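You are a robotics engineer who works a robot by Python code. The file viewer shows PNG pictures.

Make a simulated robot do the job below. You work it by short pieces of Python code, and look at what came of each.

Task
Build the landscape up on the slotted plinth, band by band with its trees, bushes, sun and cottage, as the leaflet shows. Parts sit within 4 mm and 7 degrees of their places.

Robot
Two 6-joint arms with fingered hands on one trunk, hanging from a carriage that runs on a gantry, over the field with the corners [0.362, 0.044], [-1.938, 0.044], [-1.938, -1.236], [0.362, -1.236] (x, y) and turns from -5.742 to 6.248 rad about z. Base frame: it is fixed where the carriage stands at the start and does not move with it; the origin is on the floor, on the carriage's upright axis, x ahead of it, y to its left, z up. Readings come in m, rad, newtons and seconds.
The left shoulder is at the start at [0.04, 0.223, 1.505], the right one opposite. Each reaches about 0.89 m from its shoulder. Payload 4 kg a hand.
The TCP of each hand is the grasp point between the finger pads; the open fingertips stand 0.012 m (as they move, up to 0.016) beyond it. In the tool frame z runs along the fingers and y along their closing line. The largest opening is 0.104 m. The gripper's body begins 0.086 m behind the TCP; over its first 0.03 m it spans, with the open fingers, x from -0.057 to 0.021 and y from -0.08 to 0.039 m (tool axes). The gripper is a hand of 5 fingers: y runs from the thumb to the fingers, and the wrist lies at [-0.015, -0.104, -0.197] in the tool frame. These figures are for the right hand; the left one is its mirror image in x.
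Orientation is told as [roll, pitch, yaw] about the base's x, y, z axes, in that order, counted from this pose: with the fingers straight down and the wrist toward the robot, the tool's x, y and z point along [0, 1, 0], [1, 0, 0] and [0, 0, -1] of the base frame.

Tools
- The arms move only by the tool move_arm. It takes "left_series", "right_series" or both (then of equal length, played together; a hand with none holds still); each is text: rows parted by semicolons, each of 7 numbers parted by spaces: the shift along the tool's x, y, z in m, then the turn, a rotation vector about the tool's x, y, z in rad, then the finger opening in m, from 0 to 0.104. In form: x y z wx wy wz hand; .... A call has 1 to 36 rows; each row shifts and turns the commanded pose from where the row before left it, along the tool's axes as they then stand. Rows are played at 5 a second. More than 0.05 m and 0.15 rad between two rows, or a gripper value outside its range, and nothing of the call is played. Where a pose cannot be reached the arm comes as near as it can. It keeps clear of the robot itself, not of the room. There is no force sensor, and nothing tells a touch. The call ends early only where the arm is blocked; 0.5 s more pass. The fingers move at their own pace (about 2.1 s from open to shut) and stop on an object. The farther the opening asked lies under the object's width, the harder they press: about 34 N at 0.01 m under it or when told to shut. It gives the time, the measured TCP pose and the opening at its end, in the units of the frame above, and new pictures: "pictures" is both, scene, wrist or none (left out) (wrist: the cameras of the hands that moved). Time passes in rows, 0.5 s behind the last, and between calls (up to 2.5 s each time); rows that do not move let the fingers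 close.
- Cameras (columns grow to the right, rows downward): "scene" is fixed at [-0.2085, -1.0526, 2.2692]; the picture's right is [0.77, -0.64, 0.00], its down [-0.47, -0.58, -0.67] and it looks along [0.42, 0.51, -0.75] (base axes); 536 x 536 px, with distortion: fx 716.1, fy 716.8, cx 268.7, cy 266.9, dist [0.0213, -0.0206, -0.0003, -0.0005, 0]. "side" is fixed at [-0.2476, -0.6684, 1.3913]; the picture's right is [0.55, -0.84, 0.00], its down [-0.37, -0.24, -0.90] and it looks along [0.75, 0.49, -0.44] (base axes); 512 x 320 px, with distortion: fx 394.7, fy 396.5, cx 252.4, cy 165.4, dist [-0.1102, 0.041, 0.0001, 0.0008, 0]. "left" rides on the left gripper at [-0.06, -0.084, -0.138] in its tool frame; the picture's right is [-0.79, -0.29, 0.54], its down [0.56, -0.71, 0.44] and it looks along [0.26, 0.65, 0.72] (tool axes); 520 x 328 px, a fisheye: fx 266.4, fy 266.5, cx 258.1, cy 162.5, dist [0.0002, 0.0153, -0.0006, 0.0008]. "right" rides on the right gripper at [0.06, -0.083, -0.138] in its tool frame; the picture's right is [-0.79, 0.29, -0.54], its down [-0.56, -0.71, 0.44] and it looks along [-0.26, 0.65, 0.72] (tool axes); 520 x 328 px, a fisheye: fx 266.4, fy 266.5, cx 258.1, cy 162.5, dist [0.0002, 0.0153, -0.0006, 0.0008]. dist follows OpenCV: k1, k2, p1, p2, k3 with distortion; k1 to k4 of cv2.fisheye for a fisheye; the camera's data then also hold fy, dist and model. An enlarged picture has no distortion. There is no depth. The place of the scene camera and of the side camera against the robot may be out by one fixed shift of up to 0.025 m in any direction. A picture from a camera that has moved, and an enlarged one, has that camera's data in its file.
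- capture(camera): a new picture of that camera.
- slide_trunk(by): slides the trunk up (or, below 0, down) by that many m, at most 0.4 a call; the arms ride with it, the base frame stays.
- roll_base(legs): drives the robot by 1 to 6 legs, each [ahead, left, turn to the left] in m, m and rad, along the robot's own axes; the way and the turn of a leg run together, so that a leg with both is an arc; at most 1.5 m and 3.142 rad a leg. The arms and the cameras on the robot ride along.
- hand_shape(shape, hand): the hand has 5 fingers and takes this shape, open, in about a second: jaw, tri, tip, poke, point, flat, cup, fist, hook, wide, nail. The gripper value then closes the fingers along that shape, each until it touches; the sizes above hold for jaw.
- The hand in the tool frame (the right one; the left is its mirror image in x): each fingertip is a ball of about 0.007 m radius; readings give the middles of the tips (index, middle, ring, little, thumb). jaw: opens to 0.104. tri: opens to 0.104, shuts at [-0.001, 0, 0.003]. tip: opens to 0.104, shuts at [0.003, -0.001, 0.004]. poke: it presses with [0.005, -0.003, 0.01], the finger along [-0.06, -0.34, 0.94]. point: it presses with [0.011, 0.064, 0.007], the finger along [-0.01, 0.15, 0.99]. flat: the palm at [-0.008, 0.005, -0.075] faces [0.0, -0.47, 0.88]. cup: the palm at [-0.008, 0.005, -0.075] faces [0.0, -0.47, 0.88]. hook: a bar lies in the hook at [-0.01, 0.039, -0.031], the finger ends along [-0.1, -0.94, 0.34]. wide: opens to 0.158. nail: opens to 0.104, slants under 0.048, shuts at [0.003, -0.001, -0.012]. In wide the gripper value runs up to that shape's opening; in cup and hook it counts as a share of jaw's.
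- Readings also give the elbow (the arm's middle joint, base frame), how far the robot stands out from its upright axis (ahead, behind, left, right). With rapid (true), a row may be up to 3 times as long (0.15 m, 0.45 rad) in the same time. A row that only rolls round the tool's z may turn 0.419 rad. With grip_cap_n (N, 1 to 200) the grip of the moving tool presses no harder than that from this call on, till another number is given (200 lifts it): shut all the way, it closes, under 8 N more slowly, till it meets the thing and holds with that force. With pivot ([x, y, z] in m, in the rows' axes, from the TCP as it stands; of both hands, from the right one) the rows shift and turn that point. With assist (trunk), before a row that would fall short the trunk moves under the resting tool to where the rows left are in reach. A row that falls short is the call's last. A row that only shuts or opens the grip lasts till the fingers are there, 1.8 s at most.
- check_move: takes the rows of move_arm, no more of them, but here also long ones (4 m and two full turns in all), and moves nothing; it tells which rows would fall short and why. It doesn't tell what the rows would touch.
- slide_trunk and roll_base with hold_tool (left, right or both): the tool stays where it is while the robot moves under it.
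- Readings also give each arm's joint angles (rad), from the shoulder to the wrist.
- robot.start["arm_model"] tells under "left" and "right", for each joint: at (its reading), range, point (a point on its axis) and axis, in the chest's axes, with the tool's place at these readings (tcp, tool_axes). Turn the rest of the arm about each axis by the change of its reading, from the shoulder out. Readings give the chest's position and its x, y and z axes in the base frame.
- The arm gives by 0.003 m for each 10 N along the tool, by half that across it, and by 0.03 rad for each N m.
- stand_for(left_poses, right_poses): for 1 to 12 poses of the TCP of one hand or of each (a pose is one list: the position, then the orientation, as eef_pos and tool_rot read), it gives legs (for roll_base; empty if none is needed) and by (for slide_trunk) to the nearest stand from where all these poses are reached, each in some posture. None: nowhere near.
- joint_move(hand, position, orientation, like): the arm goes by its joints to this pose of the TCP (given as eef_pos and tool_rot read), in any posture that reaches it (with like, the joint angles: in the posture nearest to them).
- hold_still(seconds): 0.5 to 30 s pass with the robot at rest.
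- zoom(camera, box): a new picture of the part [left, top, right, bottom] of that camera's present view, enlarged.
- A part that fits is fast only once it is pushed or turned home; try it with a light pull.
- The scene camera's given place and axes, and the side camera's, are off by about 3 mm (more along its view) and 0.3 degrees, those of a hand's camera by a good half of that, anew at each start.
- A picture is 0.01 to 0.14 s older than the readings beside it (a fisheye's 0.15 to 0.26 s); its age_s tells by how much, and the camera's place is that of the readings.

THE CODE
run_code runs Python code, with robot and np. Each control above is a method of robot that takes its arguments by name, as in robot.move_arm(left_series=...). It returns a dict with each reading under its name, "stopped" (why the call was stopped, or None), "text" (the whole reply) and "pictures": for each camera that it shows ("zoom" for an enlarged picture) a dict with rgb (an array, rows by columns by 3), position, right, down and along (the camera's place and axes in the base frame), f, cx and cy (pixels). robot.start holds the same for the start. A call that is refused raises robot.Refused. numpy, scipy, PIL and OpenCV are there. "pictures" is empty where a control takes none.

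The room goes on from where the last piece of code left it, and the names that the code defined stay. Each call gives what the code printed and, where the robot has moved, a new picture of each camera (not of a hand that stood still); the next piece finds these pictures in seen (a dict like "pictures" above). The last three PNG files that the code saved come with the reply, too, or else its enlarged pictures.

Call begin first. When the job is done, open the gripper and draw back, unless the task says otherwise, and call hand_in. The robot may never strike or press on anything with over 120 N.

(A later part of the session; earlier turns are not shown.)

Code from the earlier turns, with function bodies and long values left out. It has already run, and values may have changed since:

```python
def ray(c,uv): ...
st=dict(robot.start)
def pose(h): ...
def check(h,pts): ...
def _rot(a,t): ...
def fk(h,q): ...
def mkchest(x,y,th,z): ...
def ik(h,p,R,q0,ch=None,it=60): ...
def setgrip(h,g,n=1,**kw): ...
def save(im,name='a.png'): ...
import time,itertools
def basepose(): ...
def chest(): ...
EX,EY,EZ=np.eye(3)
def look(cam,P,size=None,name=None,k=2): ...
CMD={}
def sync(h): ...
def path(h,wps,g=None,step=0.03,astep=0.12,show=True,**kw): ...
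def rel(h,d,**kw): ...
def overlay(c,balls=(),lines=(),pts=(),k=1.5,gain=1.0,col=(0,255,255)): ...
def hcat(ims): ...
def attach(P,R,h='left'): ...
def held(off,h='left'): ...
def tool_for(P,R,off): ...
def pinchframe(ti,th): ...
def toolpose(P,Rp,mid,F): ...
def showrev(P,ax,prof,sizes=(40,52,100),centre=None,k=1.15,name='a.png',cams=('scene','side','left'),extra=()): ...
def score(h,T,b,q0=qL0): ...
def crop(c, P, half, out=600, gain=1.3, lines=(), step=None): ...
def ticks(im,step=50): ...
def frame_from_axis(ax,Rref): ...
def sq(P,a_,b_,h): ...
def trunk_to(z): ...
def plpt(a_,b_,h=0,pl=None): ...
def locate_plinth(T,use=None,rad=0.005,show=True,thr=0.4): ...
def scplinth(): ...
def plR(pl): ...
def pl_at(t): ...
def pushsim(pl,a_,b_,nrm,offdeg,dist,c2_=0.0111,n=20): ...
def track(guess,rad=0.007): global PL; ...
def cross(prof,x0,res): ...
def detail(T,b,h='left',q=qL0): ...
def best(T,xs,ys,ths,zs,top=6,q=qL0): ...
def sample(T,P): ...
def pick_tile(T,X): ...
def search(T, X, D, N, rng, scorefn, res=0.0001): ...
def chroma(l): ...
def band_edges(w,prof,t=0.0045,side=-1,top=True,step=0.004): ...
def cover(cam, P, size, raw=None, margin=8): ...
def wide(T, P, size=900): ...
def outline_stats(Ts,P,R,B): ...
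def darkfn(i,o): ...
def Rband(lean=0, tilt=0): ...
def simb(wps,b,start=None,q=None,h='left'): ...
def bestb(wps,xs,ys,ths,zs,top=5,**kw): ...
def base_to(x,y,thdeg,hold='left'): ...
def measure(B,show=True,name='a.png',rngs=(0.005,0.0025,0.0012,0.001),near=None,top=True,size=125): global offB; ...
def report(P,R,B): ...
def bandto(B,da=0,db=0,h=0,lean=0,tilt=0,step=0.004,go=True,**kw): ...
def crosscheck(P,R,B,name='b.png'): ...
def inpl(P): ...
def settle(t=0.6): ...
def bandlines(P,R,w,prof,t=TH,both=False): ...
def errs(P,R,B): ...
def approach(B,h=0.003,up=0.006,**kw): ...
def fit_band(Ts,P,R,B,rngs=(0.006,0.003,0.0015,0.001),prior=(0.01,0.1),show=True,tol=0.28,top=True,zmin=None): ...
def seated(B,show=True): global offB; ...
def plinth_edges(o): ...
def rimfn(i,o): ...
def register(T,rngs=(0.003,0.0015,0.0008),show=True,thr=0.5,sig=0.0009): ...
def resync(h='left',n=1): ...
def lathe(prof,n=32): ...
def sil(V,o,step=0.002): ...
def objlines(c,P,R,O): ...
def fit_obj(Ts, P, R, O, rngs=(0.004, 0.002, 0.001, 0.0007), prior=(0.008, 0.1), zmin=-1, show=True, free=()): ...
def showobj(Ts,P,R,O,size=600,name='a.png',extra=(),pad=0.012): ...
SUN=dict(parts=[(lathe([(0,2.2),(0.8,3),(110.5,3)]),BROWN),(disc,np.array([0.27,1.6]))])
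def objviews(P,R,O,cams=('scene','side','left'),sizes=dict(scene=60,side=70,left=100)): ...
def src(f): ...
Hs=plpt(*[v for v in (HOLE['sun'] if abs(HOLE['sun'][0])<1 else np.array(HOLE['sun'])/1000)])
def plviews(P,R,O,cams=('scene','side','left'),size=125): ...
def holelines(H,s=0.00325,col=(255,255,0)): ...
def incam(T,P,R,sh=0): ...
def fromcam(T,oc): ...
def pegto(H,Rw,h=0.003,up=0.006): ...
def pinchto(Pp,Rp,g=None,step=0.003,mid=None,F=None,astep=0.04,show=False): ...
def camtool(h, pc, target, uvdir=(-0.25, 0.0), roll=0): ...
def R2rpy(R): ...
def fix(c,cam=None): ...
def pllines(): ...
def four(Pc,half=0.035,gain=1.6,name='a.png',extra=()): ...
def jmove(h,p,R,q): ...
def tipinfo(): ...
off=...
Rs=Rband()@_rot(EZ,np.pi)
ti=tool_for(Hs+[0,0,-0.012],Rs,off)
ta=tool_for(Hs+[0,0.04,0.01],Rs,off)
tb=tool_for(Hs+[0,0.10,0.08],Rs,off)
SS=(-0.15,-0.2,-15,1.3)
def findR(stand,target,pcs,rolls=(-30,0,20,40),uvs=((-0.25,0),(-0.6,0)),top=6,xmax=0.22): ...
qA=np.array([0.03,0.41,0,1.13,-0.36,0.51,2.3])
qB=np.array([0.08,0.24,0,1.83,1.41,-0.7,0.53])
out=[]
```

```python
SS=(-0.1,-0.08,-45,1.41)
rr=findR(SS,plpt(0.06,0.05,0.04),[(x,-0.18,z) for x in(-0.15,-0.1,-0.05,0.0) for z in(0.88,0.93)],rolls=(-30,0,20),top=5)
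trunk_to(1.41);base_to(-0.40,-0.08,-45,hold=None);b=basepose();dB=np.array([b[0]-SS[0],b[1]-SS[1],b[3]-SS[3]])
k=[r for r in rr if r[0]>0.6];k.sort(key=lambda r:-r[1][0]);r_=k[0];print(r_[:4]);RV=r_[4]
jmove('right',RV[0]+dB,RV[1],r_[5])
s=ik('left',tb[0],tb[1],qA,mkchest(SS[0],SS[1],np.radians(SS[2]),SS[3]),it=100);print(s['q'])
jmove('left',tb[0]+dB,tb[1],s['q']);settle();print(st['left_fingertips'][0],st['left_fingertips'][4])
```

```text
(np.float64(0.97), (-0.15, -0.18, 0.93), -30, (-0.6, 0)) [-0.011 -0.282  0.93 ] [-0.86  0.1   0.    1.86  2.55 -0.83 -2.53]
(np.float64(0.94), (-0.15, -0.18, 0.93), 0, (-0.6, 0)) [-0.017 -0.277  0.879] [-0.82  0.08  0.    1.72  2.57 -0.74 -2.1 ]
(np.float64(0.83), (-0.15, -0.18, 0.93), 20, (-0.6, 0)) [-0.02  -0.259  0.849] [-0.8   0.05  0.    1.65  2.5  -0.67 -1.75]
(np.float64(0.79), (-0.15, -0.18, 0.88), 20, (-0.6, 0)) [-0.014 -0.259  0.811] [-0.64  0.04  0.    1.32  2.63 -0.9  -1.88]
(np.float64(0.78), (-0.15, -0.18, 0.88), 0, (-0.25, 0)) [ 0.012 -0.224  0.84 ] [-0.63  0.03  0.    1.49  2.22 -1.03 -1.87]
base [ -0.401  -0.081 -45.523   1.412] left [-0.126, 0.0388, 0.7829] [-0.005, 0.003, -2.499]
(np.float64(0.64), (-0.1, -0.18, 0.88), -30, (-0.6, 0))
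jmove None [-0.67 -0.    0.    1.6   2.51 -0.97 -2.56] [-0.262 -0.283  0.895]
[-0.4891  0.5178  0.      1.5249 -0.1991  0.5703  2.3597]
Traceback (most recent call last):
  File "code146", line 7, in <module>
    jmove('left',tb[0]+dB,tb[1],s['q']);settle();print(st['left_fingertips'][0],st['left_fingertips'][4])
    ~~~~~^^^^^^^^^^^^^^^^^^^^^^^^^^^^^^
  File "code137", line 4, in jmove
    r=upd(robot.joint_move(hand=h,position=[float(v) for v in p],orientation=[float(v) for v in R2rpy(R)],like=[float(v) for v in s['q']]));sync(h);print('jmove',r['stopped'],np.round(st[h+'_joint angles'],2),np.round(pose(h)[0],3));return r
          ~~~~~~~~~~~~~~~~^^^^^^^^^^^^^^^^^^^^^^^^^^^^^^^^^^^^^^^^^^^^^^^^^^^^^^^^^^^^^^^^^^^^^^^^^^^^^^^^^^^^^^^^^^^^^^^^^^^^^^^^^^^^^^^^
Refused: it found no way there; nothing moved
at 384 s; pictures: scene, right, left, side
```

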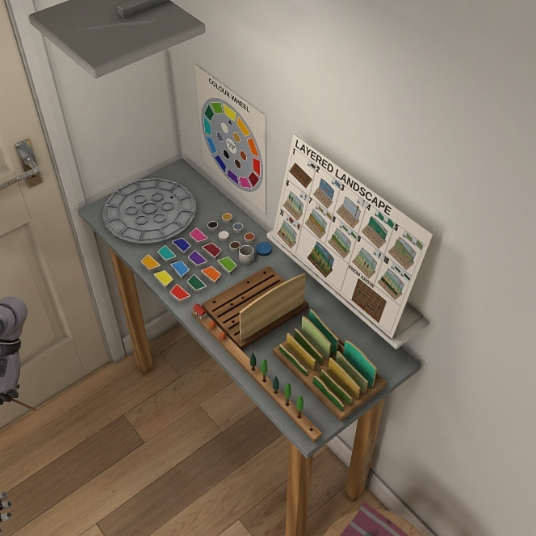

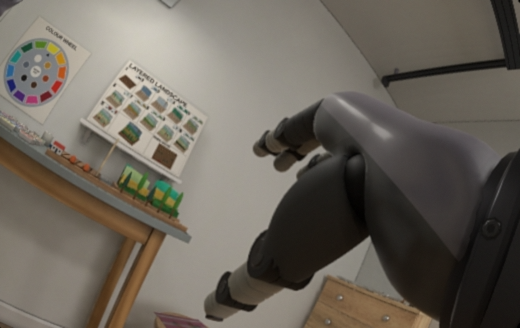

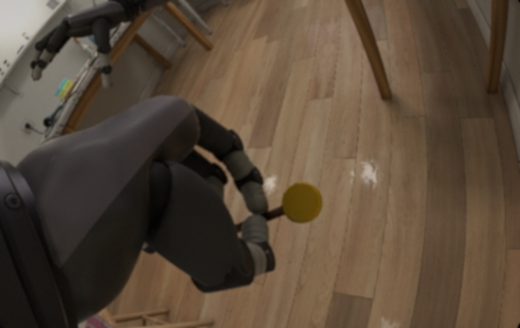

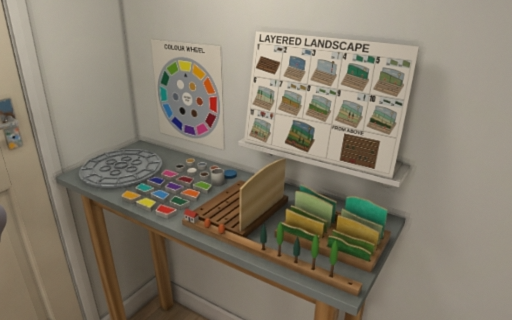

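```python
def fkW(h,q):
    cp,cR=chest();pp,RR,J,pts=fk(h,np.array(q,float));return cp+cR@pp,cR@RR
qT=s['q'].copy();q0=np.array(st['left_joint angles'])
for f in np.linspace(0,1,9):
    p,Rt=fkW('left',q0+(qT-q0)*f);print(round(f,2),np.round(p,3),'foot',np.round(p+Rt@off[0],3))
print(basepose(),pose('right')[0])
```

```text
0.0 [-0.126  0.037  0.783] foot [-0.084 -0.045  0.791]
0.12 [-0.07   0.04   0.768] foot [ 0.007 -0.011  0.769]
0.25 [-0.014  0.032  0.766] foot [0.078 0.024 0.77 ]
0.38 [0.042 0.014 0.777] foot [0.128 0.048 0.782]
0.5 [ 0.093 -0.013  0.803] foot [0.16  0.049 0.797]
0.62 [ 0.131 -0.044  0.845] foot [0.181 0.027 0.814]
0.75 [ 0.151 -0.074  0.897] foot [ 0.186 -0.014  0.836]
0.88 [ 0.15  -0.098  0.95 ] foot [ 0.171 -0.064  0.867]
1.0 [ 0.133 -0.113  0.995] foot [ 0.133 -0.108  0.903]
(np.float64(-0.4006), np.float64(-0.081), np.float64(-0.794024734862853), np.float64(1.4122)) [-0.2624 -0.2827  0.8948]
at 384 s; pictures: none, as the robot has not moved
```

```python
def jpath(h,qT,n=4):
    q0=np.array(st[h+'_joint angles'])
    for f in np.linspace(0,1,n+1)[1:]:
        q=q0+(np.array(qT)-q0)*f;p,Rt=fkW(h,q);jmove(h,p,Rt,q)
jpath('left',qT);settle();print(st['left_fingertips'][0],st['left_fingertips'][4])
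```

```text
jmove None [-0.63  0.44  0.    1.83  0.71 -0.83 -0.73] [-0.014  0.033  0.766]
jmove None [-0.58  0.47  0.    1.73  0.4  -0.36  0.3 ] [ 0.094 -0.013  0.806]
Traceback (most recent call last):
  File "code148", line 5, in <module>
    jpath('left',qT);settle();print(st['left_fingertips'][0],st['left_fingertips'][4])
    ~~~~~^^^^^^^^^^^
  File "code148", line 4, in jpath
    q=q0+(np.array(qT)-q0)*f;p,Rt=fkW(h,q);jmove(h,p,Rt,q)
                                           ~~~~~^^^^^^^^^^
  File "code137", line 4, in jmove
    r=upd(robot.joint_move(hand=h,position=[float(v) for v in p],orientation=[float(v) for v in R2rpy(R)],like=[float(v) for v in s['q']]));sync(h);print('jmove',r['stopped'],np.round(st[h+'_joint angles'],2),np.round(pose(h)[0],3));return r
          ~~~~~~~~~~~~~~~~^^^^^^^^^^^^^^^^^^^^^^^^^^^^^^^^^^^^^^^^^^^^^^^^^^^^^^^^^^^^^^^^^^^^^^^^^^^^^^^^^^^^^^^^^^^^^^^^^^^^^^^^^^^^^^^^
Refused: it found no way there; nothing moved
at 388 s; pictures: scene, left, side
```

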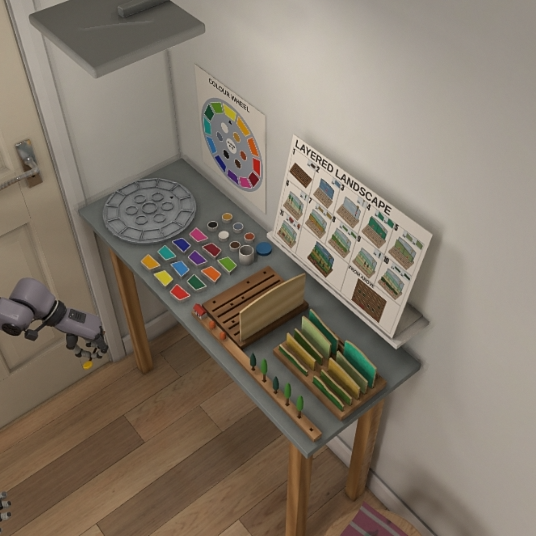

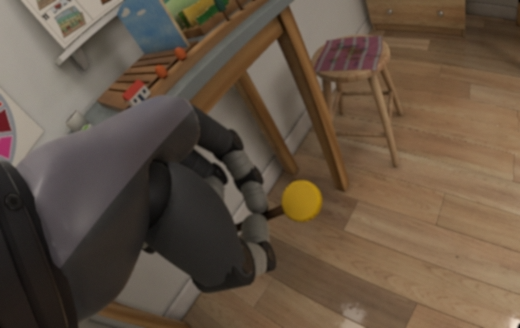

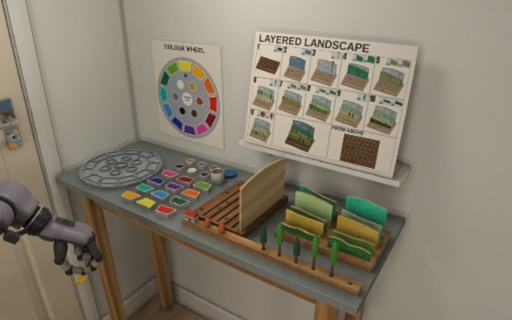

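```python
q0=np.array(st['left_joint angles'])
for q in(qT,np.r_[q0[:4],0.1,0.6,0.8],np.r_[qT[:4],-0.1,0.6,1.4],np.r_[q0[:4],q0[4],0.6,q0[6]]):
    try:
        p,Rt=fkW('left',q);print(np.round(p,3));assert p[0]<0.22;jmove('left',p,Rt,q);break
    except (robot.Refused,AssertionError) as e: print('no',e)
print(st['left_fingertips'][0],st['left_fingertips'][4])
```

```text
[ 0.133 -0.113  0.995]
no it found no way there; nothing moved
[ 0.11  -0.115  1.007]
jmove None [-0.59  0.47  0.    1.74  0.1   0.6   0.79] [ 0.11  -0.116  1.006]
[-0.0056, 0.0049, -0.0107] [-0.0002, -0.0095, -0.0138]
at 390 s; pictures: scene, left, side
```

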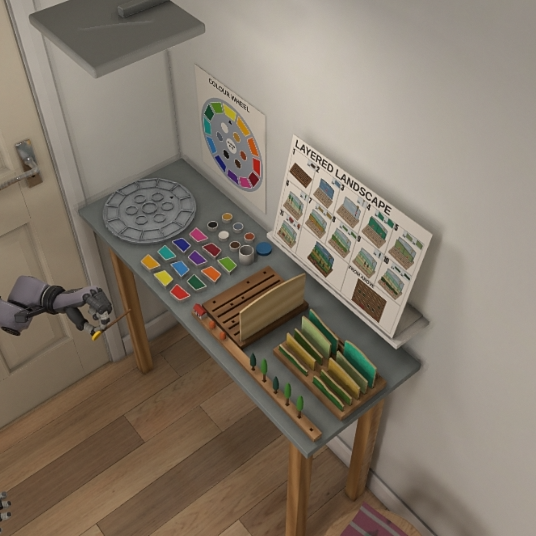

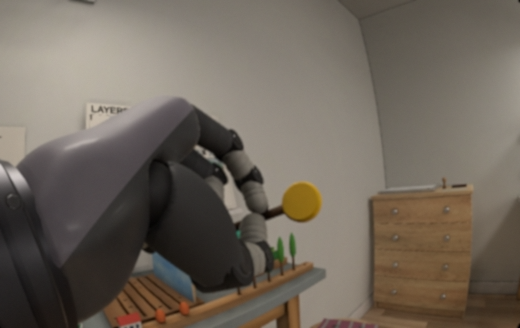

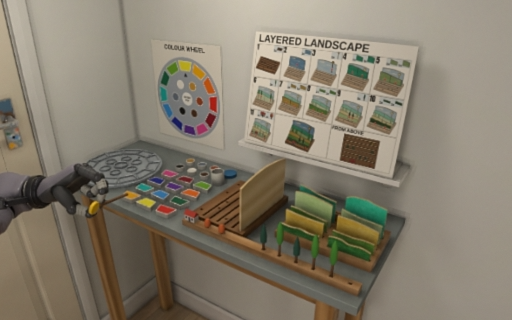

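```python
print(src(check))
for wp in([(tb[0]+dB,tb[1])],[(ta[0]+dB,ta[1])],[(ti[0]+dB,ti[1])]):
    print(check('left',wp))
```

```text
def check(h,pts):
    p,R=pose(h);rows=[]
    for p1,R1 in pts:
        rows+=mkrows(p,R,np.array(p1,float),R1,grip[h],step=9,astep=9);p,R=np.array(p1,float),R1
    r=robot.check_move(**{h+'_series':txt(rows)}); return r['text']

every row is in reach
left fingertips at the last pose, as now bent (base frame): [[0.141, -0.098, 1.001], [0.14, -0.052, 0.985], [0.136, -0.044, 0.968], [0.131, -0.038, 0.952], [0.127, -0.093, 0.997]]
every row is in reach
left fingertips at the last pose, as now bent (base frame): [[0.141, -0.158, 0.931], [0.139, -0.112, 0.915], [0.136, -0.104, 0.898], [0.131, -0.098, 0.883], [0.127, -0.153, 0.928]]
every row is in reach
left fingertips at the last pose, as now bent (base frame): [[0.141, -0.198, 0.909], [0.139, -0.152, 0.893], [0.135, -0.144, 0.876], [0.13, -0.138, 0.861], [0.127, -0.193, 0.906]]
at 390 s; pictures: scene, side
```

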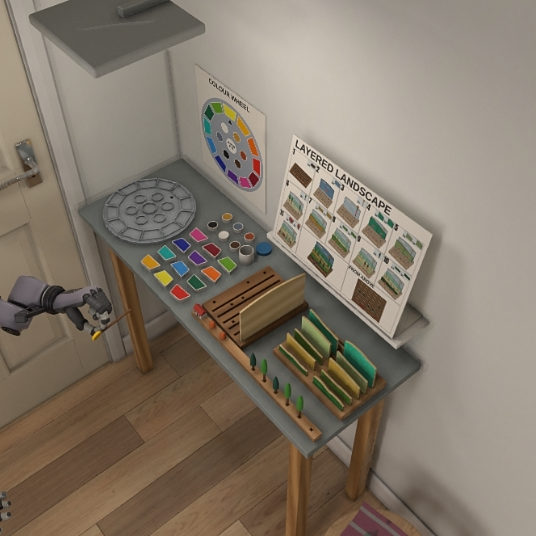

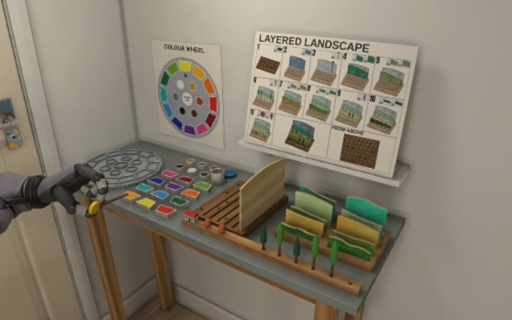

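```python
path('left',[(tb[0]+dB,tb[1])],astep=0.1);print(np.round(st['left_joint angles'],2))
base_to(SS[0],SS[1],SS[2],hold=None);settle();resync();print(st['left_fingertips'][0],st['left_fingertips'][4])
P,R=held(off)
def sviews(P,R,O,cams=('scene','side','left','right'),sizes=dict(scene=60,side=70,left=100,right=87)):
    V=np.vstack([P+v@R.T for v,_ in O['parts']])[::7];Ts=[]
    for cm in cams:
        Ts.append(cover(cm,V if cm!='left' else V[V[:,2]>P[2]+0.08],sizes[cm],margin=6 if cm!='left' else 12))
    return Ts
Ts=sviews(P,R,SUN);P,R=fit_obj(Ts,P,R,SUN,prior=(0.008,0.3),free=(2,3),rngs=(0.006,0.004,0.002,0.001,0.0007));o2=attach(P,R);print(np.round(o2[0]+o2[1][:,2]*0.095,4),np.round(o2[1],3),inpl(P))
showobj(Ts,P,R,SUN,size=700,pad=0.015)
```

```text
left at [ 0.134  -0.1096  0.9959] meas-cmd [ 1.2 -1.2  0.4] [-0.09  0.03 -0.01] open 0.0
[-0.5   0.52  0.    1.54 -0.17  0.56  2.34]
base [ -0.095  -0.079 -45.146   1.411] left [0.438, -0.1044, 0.9969] [-1.614, 0.186, -0.196]
[-0.0061, 0.0034, -0.0117] [-0.0004, -0.0094, -0.0132]
fit d [-2.  -0.2  1.5] +- [0.2 0.2 0.2] rot [-0.6  0.6  9.3] n [103, 122, 44, 124] inl 331 med 0.16 camshift [[-0.6, 0.7, 0.7], [-0.1, -0.9, 0.5]]
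[-0.0039 -0.0032 -0.0056] [[ 0.029  0.178 -0.984]
 [-0.316 -0.932 -0.178]
 [-0.948  0.316  0.029]] [ 61.3  -43.95  85.71]
at 396 s; pictures: scene, right, left, side, a.png
```

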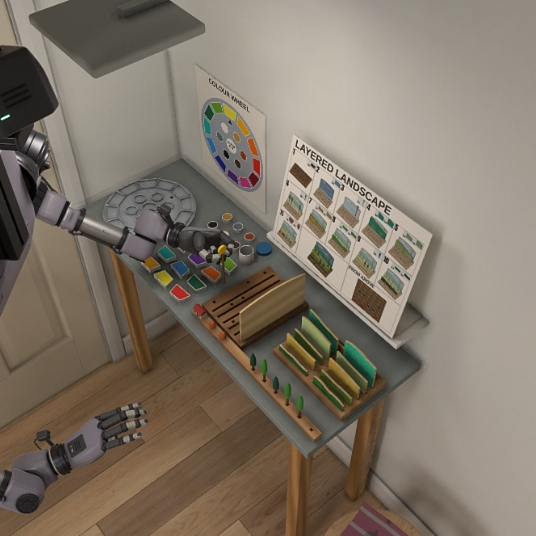

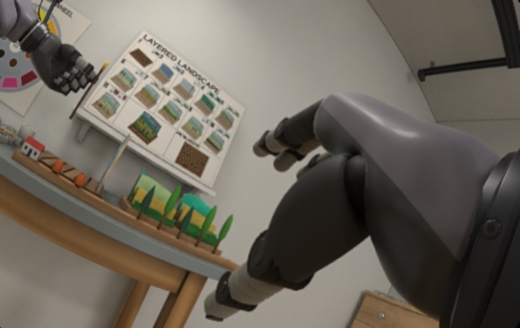

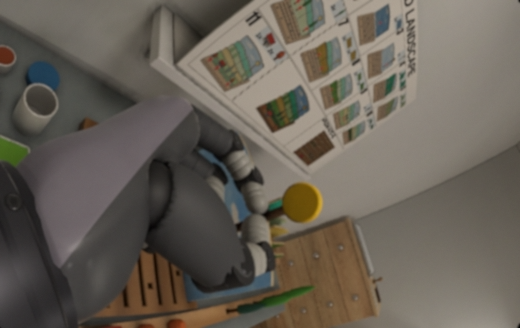

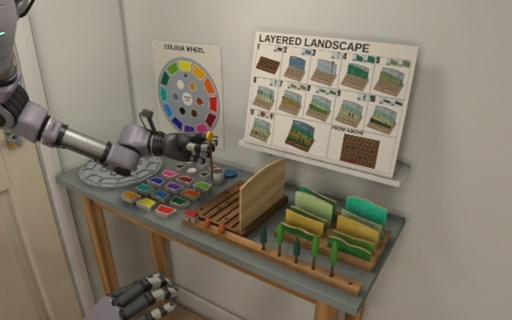

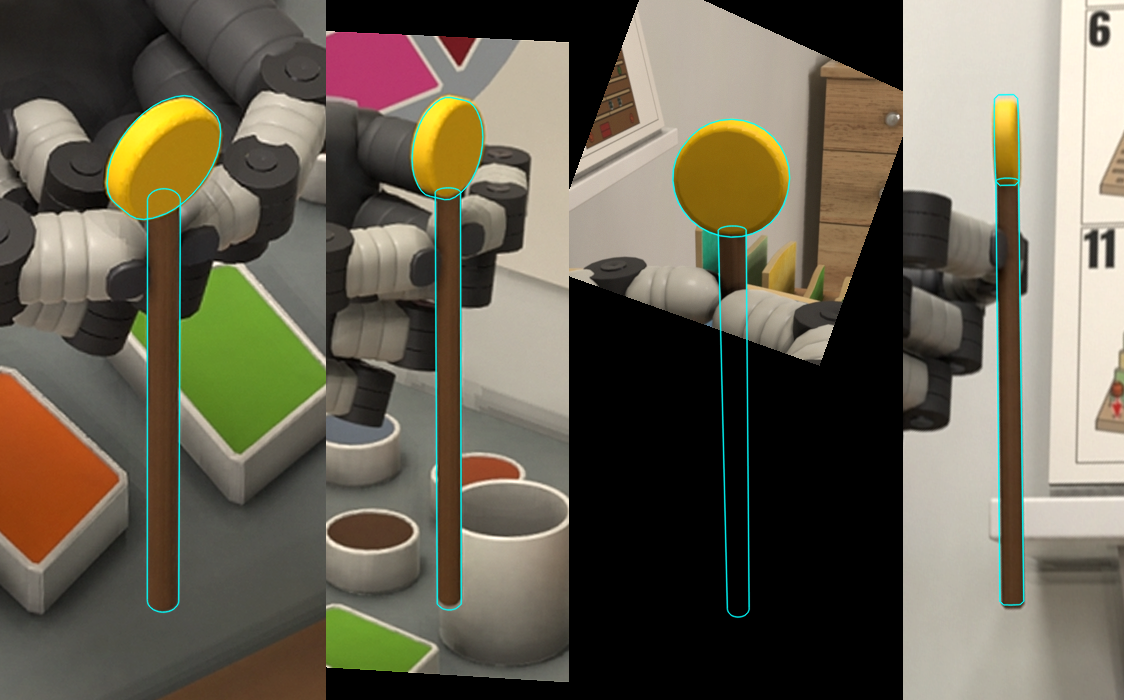

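```python
off=o2;ti=tool_for(Hs+[0,0,-0.012],Rs,off);ta=tool_for(Hs+[0,0.03,0.008],Rs,off);tm=tool_for(Hs+[0,0.04,0.04],Rs,off)
b=basepose();print(simb([tm,ta,ti],(b[0],b[1],np.degrees(b[2]),b[3])))
path('left',[(tm[0],tm[1],None,0.02),(ta[0],ta[1],None,0.01)],astep=0.06);settle(0.5);print(st['left_fingertips'][0],st['left_fingertips'][4],np.round(st['left_joint angles'],2))
P,R=held(off);Ts=sviews(P,R,SUN);P,R=fit_obj(Ts,P,R,SUN,prior=(0.008,0.3),free=(2,3),rngs=(0.004,0.002,0.001,0.0007),zmin=0.822);o2=attach(P,R);print(np.round(o2[0]+o2[1][:,2]*0.095,4),np.round(o2[1],3),inpl(P),R[:,2],np.degrees(np.arctan2(R[1,0],R[0,0])))
showobj(Ts,P,R,SUN,size=700,pad=0.015,extra=[holelines(Hs)])
c=look('side',np.array([0.38,-0.09,0.87]),130);c2=look('right',np.array([0.40,-0.12,0.86]),130);save(hcat([overlay(c,k=1.6,gain=1.3),overlay(c2,lines=pllines(),k=1.5,gain=1.3)]),'b.png')
```

```text
(np.float64(0.7771288390655878), (np.float64(0.07771288390655878), np.float64(0.4546356146330046), np.float64(7.2162619777803e-05), np.float64(0.27762602660666885)))
left at [ 0.4324 -0.1774  0.9192] meas-cmd [-1.3  1.1 -0.5] [0.26 0.18 0.09] open 0.0
[-0.0061, 0.0034, -0.0117] [-0.0004, -0.0094, -0.0132] [-0.16  0.34  0.    1.03 -0.6   0.87  2.48]
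fit d [-0.4  1.1  0.7] +- [0.3 0.2 0.2] rot [ 0.3 -0.4 -2.3] n [59, 105, 43, 117] inl 294 med 0.15 camshift [[-1.2, 0.9, 0.4], [-0.3, -1.0, -0.6]]
[-0.0043 -0.0046 -0.0058] [[ 0.016  0.185 -0.983]
 [-0.28  -0.943 -0.182]
 [-0.96   0.278  0.037]] [63.46 27.8   8.67] [-0.0073 -0.0055  1.    ] 85.74842678451698
at 399 s; pictures: scene, left, side, a.png, b.png
```

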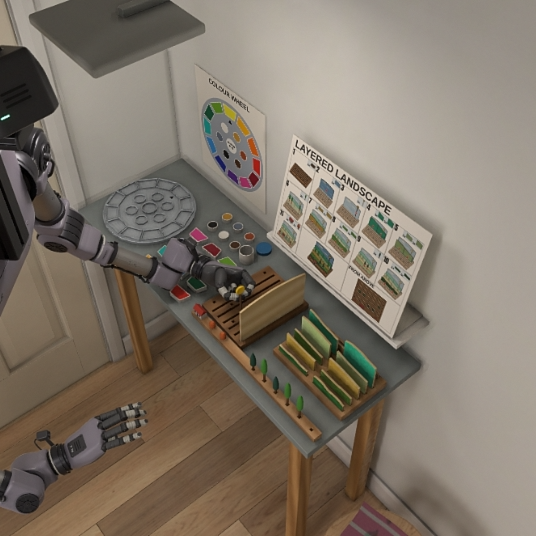

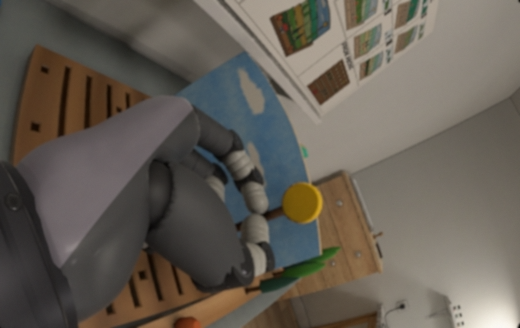

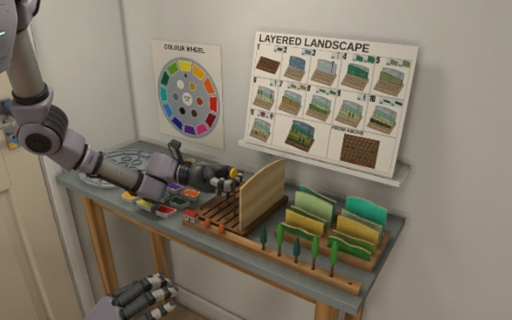

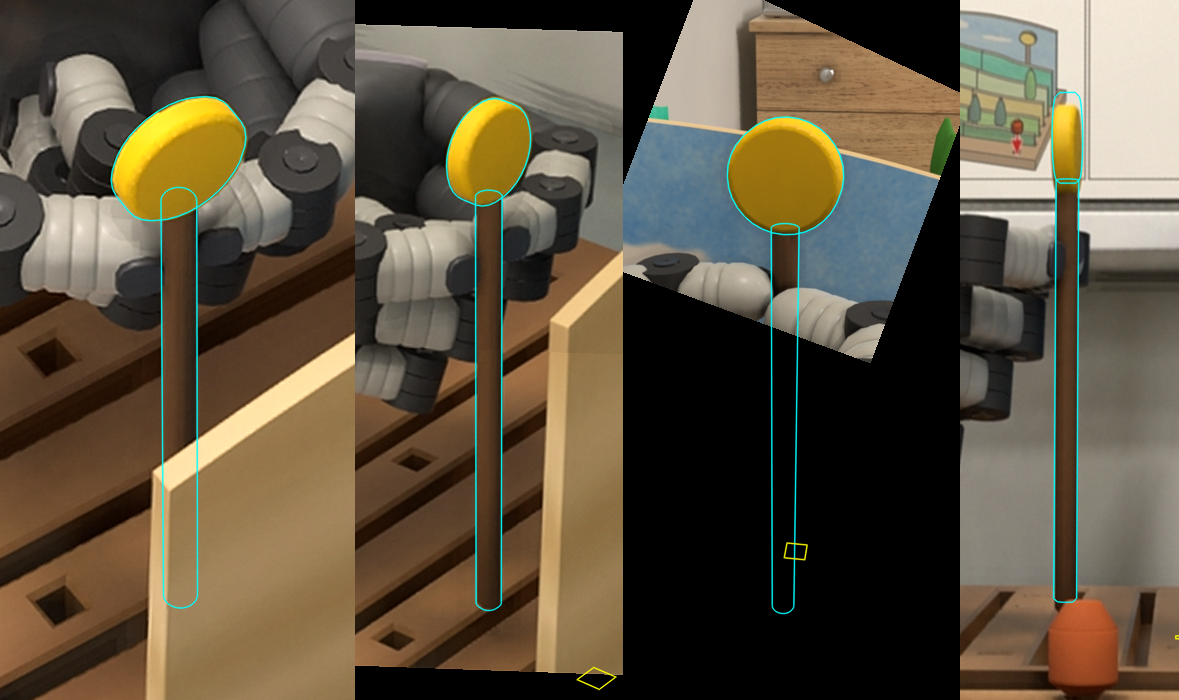

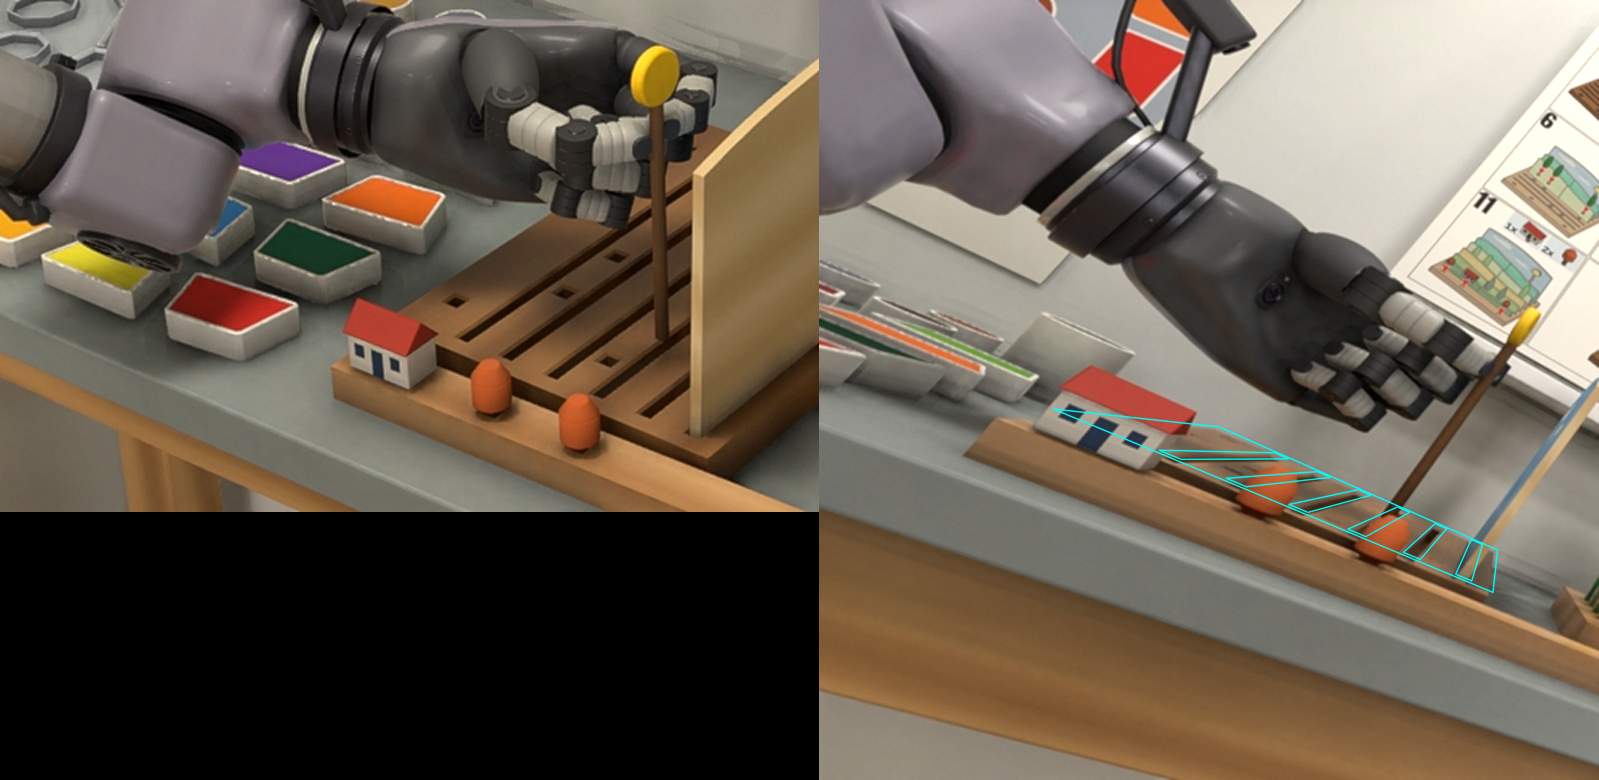

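```python
cp,cR=chest();pp,RR,J,pts=fk('left',np.array(st['left_joint angles']));Wp=cp+cR@pts[5];ax6=cR@J[3:,4];o,d=ray(c,(130/1.6,250/1.6))
sol=np.linalg.lstsq(np.c_[ax6,-d],o-Wp,rcond=None)[0];print(Wp,ax6,sol,Wp+ax6*sol[0],o+d*sol[1])
off=o2;Dref=P+R[:,2]*0.1217
t0=tool_for(Hs+[0,0,0.009],Rs,off);t1=tool_for(Hs+[0,0,0.003],Rs,off)
path('left',[(t0[0],t0[1],None,0.008),(t1[0],t1[1],None,0.003)],astep=0.04);settle(0.5);print(st['left_fingertips'][0],st['left_fingertips'][4])
def suncheck(name='a.png'):
    P,R=held(off);Ts=sviews(P,R,SUN);P,R=fit_obj(Ts,P,R,SUN,prior=(0.003,0.01),free=(2,3),rngs=(0.003,0.0015,0.001,0.0007),zmin=0.822);print(inpl(P),inpl(P+R[:,2]*0.1217),np.degrees(np.arctan2(R[1,0],R[0,0])))
    showobj(Ts,P,R,SUN,size=600,pad=0.015,extra=[holelines(Hs)],name=name)
    c2=look('right',Hs,87);W=wide([c2],np.array([Hs+[0,0.03,-0.01],Hs+[0,-0.03,0.025]]),900);save(hcat([overlay(W,k=1,gain=1.6),overlay(W,lines=pllines()+[holelines(Hs,0.0043)],k=1,gain=1.6)]),'b.png')
    return P,R
P,R=suncheck()
```

```text
[ 0.4172 -0.007   0.9141] [-0.7191 -0.1452 -0.6796] [0.0965 1.0381] [ 0.3478 -0.021   0.8485] [0.3221 0.015  0.8679]
left at [ 0.4337 -0.2087  0.9136] meas-cmd [-1.4  0.4 -0.5] [-0.   -0.02  0.12] open 0.0
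[-0.0061, 0.0034, -0.0117] [-0.0004, -0.0094, -0.0132]
fit d [-0.4 -0.1 -1.4] +- [0.8 0.3 0.3] rot [-0.3  0.  -0.1] n [33, 29, 44, 123] inl 163 med 0.13 camshift [[0.3, 0.9, 0.9], [-0.2, -0.9, 0.4]]
[62.29 59.06  1.56] [ 62.28  58.32 123.26] 87.90842380161905
at 401 s; pictures: scene, left, side, a.png, b.png
```

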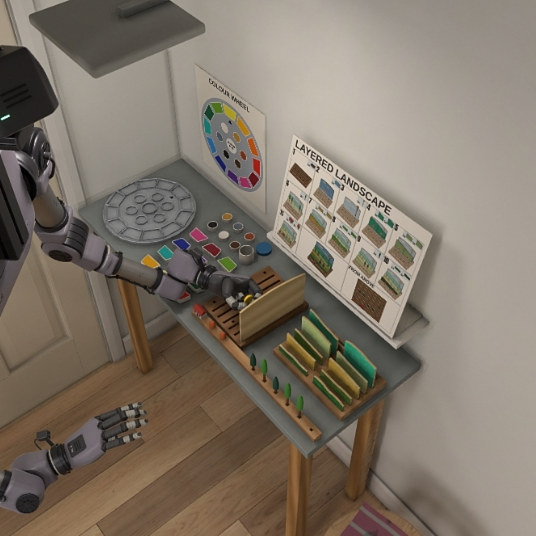

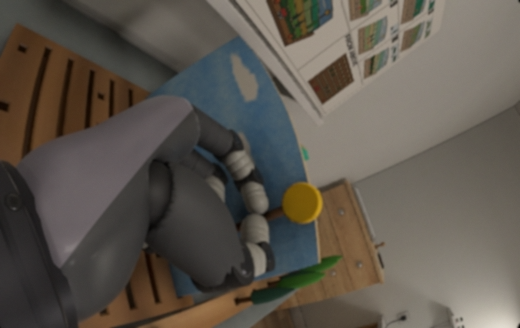

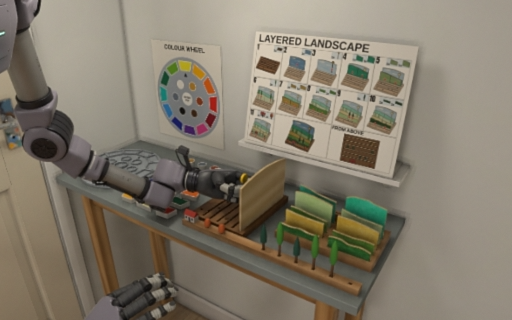

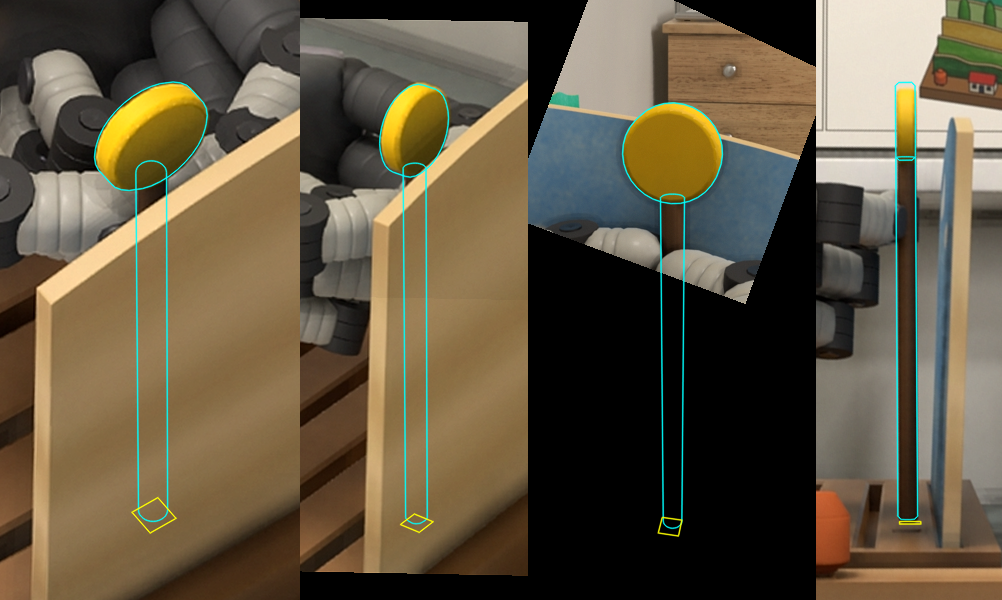

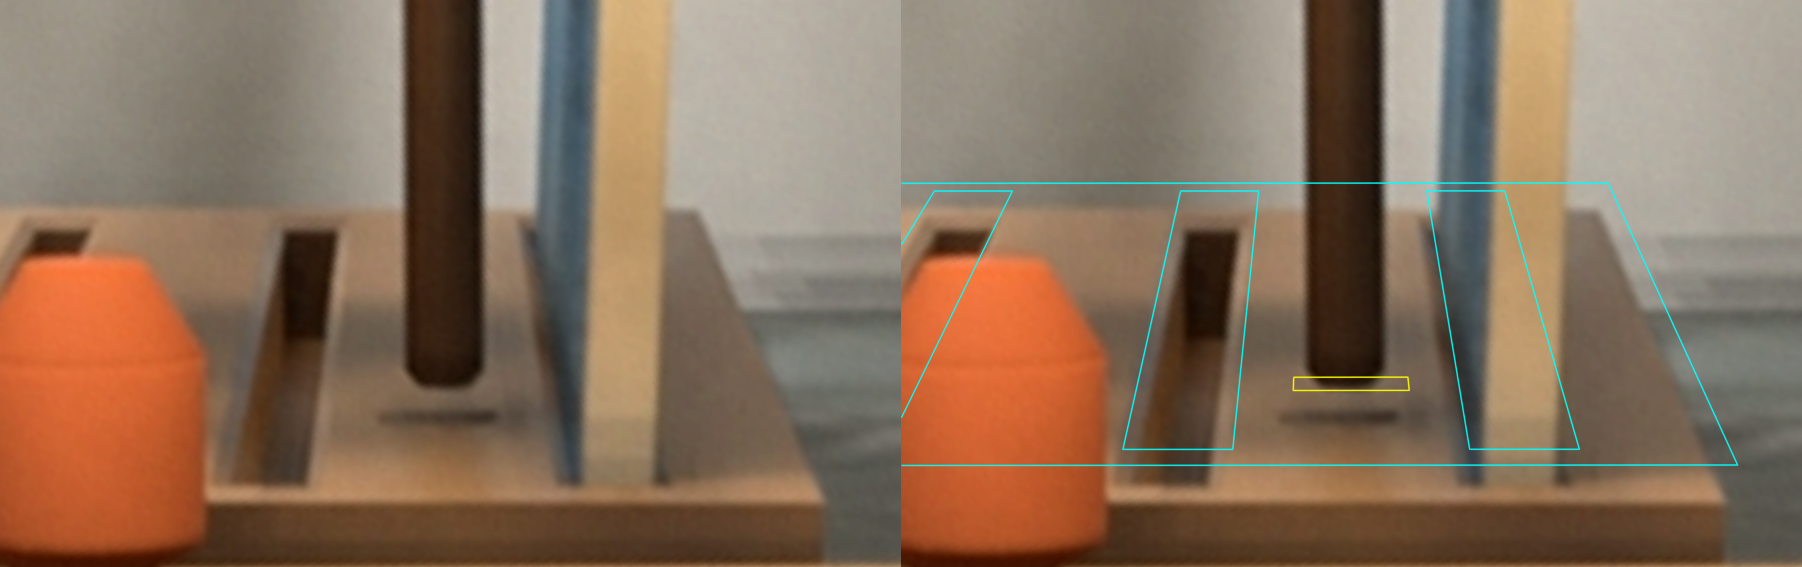

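```python
Q=np.array([0.36,-0.04,0.84]);V=[look('scene',Q,110),look('side',Q,120),look('right',Q,110)]
save(hcat([overlay(c,k=1.15 if c['cam']!='side' else 1.45,gain=1.4) for c in V]))
```

```text
at 401 s; pictures: a.png
```

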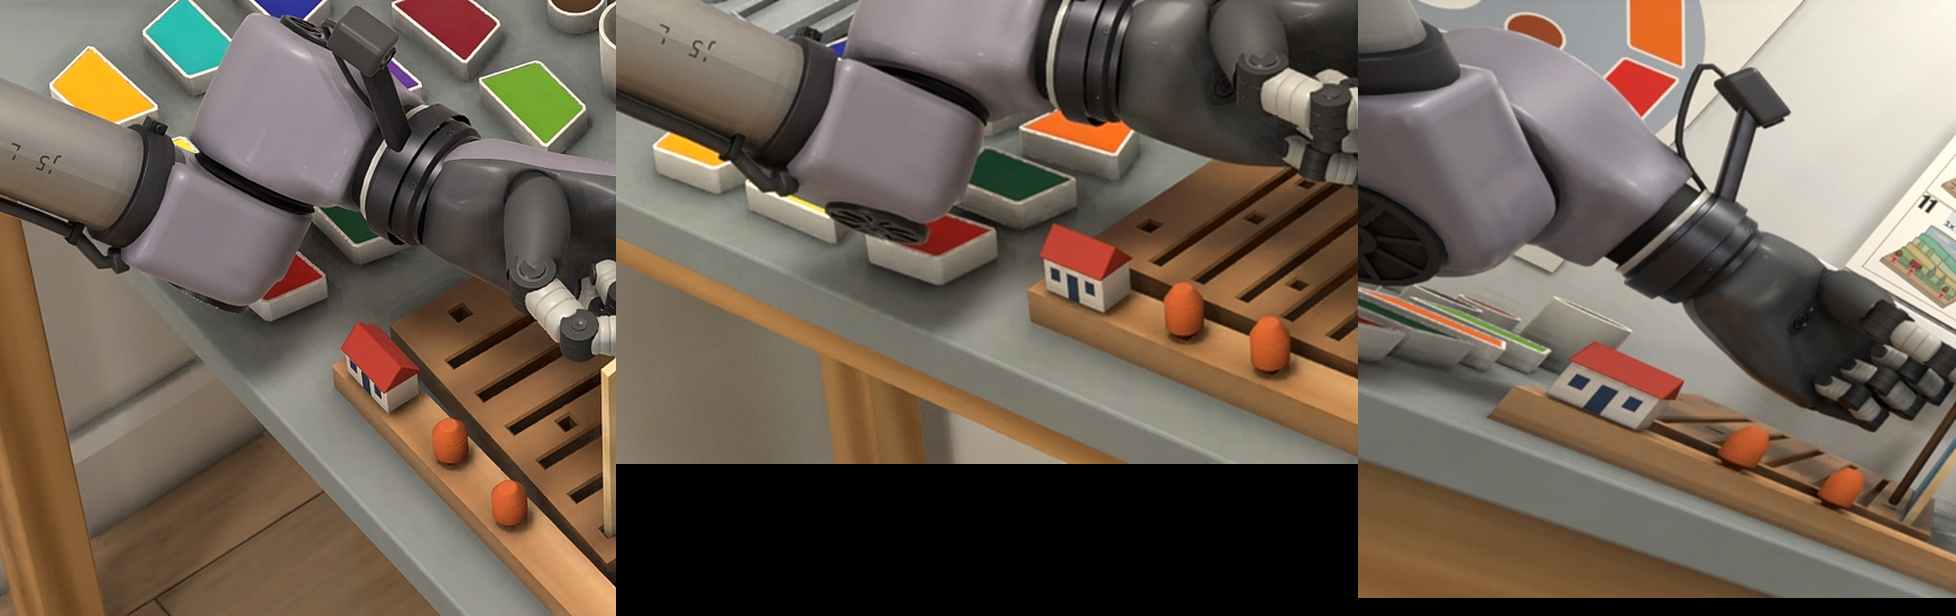

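```python
off=attach(P,R);rel('left',[0.0003,0.0003,-0.009],step=0.002);settle(0.5);print(st['left_fingertips'][0],st['left_fingertips'][4]);P,R=suncheck()
```

```text
left at [ 0.4337 -0.2085  0.9041] meas-cmd [-1.7  0.3 -1. ] [-0.   -0.02  0.12] open 0.0
[-0.0061, 0.0034, -0.0117] [-0.0004, -0.0094, -0.0132]
fit d [ 0.2 -0.5  0.7] +- [0.8 0.3 0.3] rot [ 0.   0.1 -0. ] n [27, 21, 45, 115] inl 146 med 0.13 camshift [[0.4, 1.3, -0.4], [-0.2, -1.0, 0.0]]
[61.77 59.22 -6.7 ] [ 61.5   58.57 115.  ] 87.89421033833777
at 403 s; pictures: scene, left, side, a.png, b.png
```

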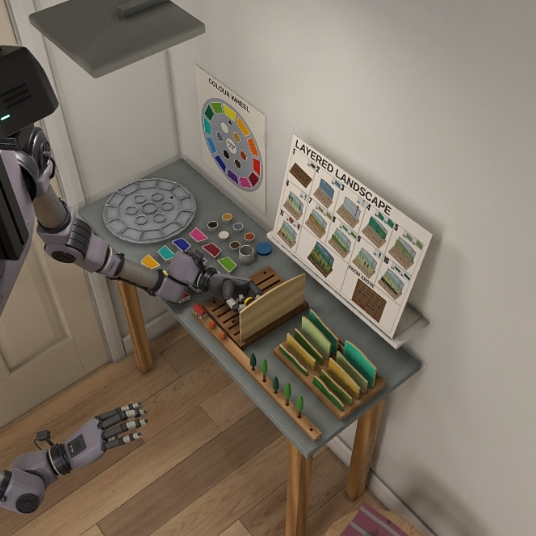

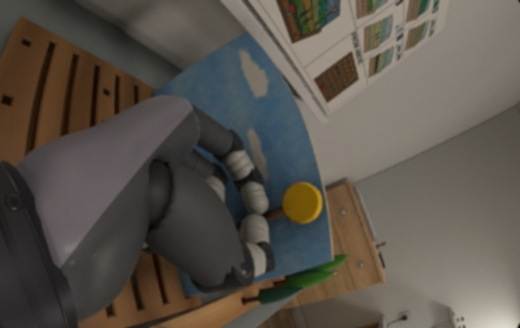

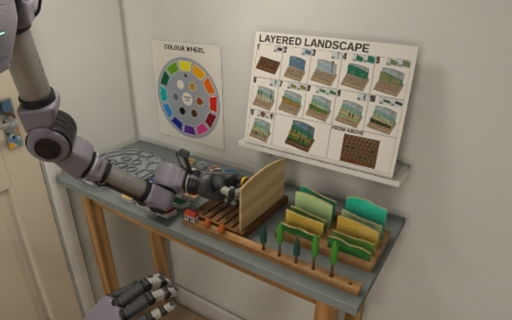

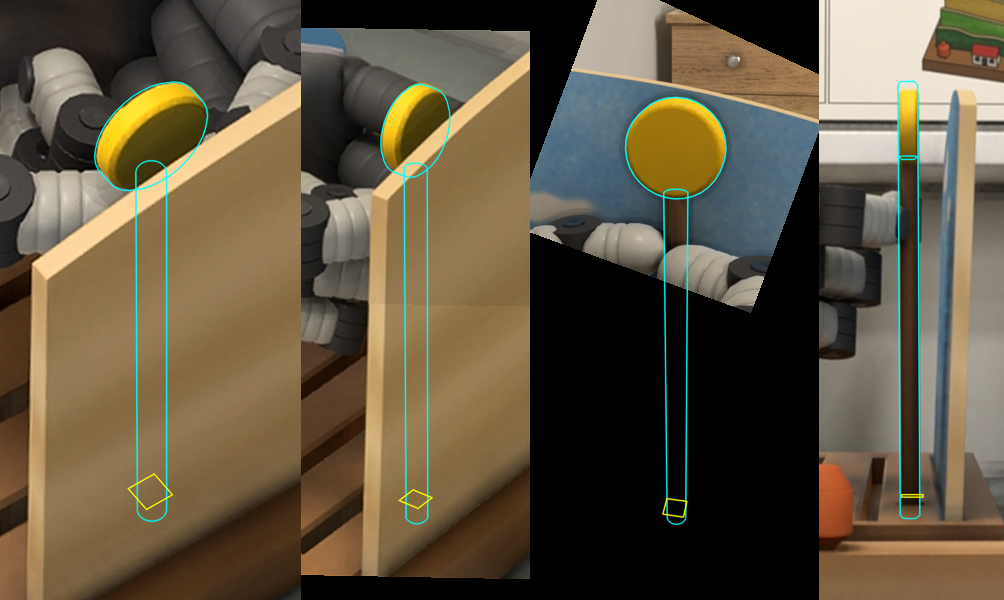

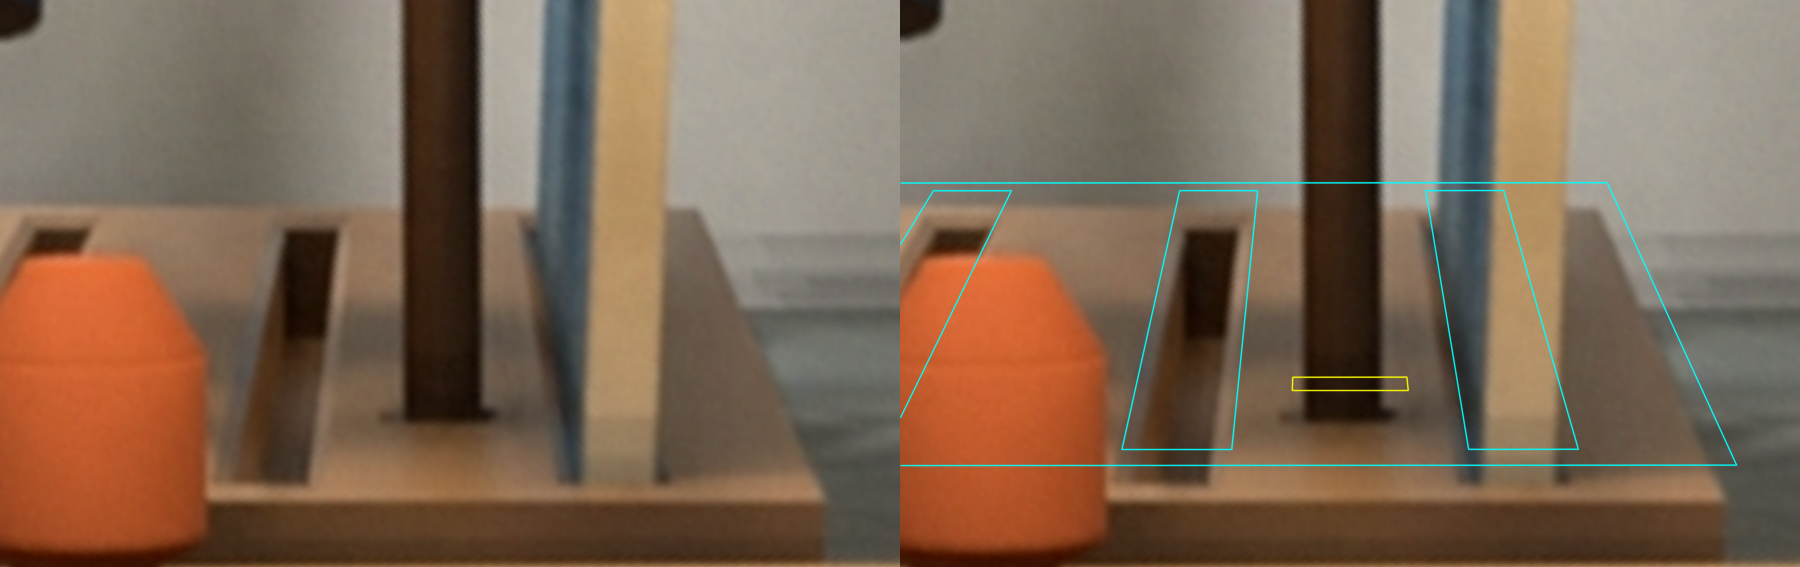

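```python
rel('left',[0,0,-0.0045],step=0.002);setgrip('left',0.014,n=4);settle(0.5);print(st['left_opening'])
p,Rt=CMD['left'];path('left',[(p+[0,0.02,0.002],None,None,0.005),(p+[0,0.06,0.04],None,None,0.015)]);settle()
P,R=Hs+[0,0,-0.012],Rs.copy()
def sunfit(P,R,cams=('scene','side','left','right')):
    Ts=sviews(P,R,SUN,cams=cams);fr=tuple(i for i,c_ in enumerate(cams) if c_ in('left','right'))
    P,R=fit_obj(Ts,P,R,SUN,prior=(0.003,0.2),free=fr,rngs=(0.005,0.003,0.0015,0.001,0.0007),zmin=0.822);print(inpl(P),inpl(P+R[:,2]*0.1217),'yaw off',np.degrees(np.arctan2(R[1,0],R[0,0])-np.arctan2(Rs[1,0],Rs[0,0])))
    showobj(Ts,P,R,SUN,size=800,pad=0.015,extra=[holelines(Hs)]);return P,R
P,R=sunfit(P,R)
```

```text
left at [ 0.4341 -0.2076  0.899 ] meas-cmd [-1.3  1.2 -1.6] [-0.   -0.02  0.12] open 0.0
0.014
left at [ 0.4343 -0.1482  0.9388] meas-cmd [-1.1  0.6 -1.8] [0.14 0.05 0.1 ] open 0.014
fit d [-0.1  0.1 -0.7] +- [0.8 0.3 0.4] rot [ 0.7 -0.1  1.2] n [18, 14, 37, 112] inl 136 med 0.13 camshift [[-0.0, 0.6, 0.1], [-0.2, -0.6, 0.1]]
[ 62.01  58.84 -12.66] [ 62.08  60.26 109.03] yaw off 1.1811395760733387
at 409 s; pictures: scene, left, side, a.png
```

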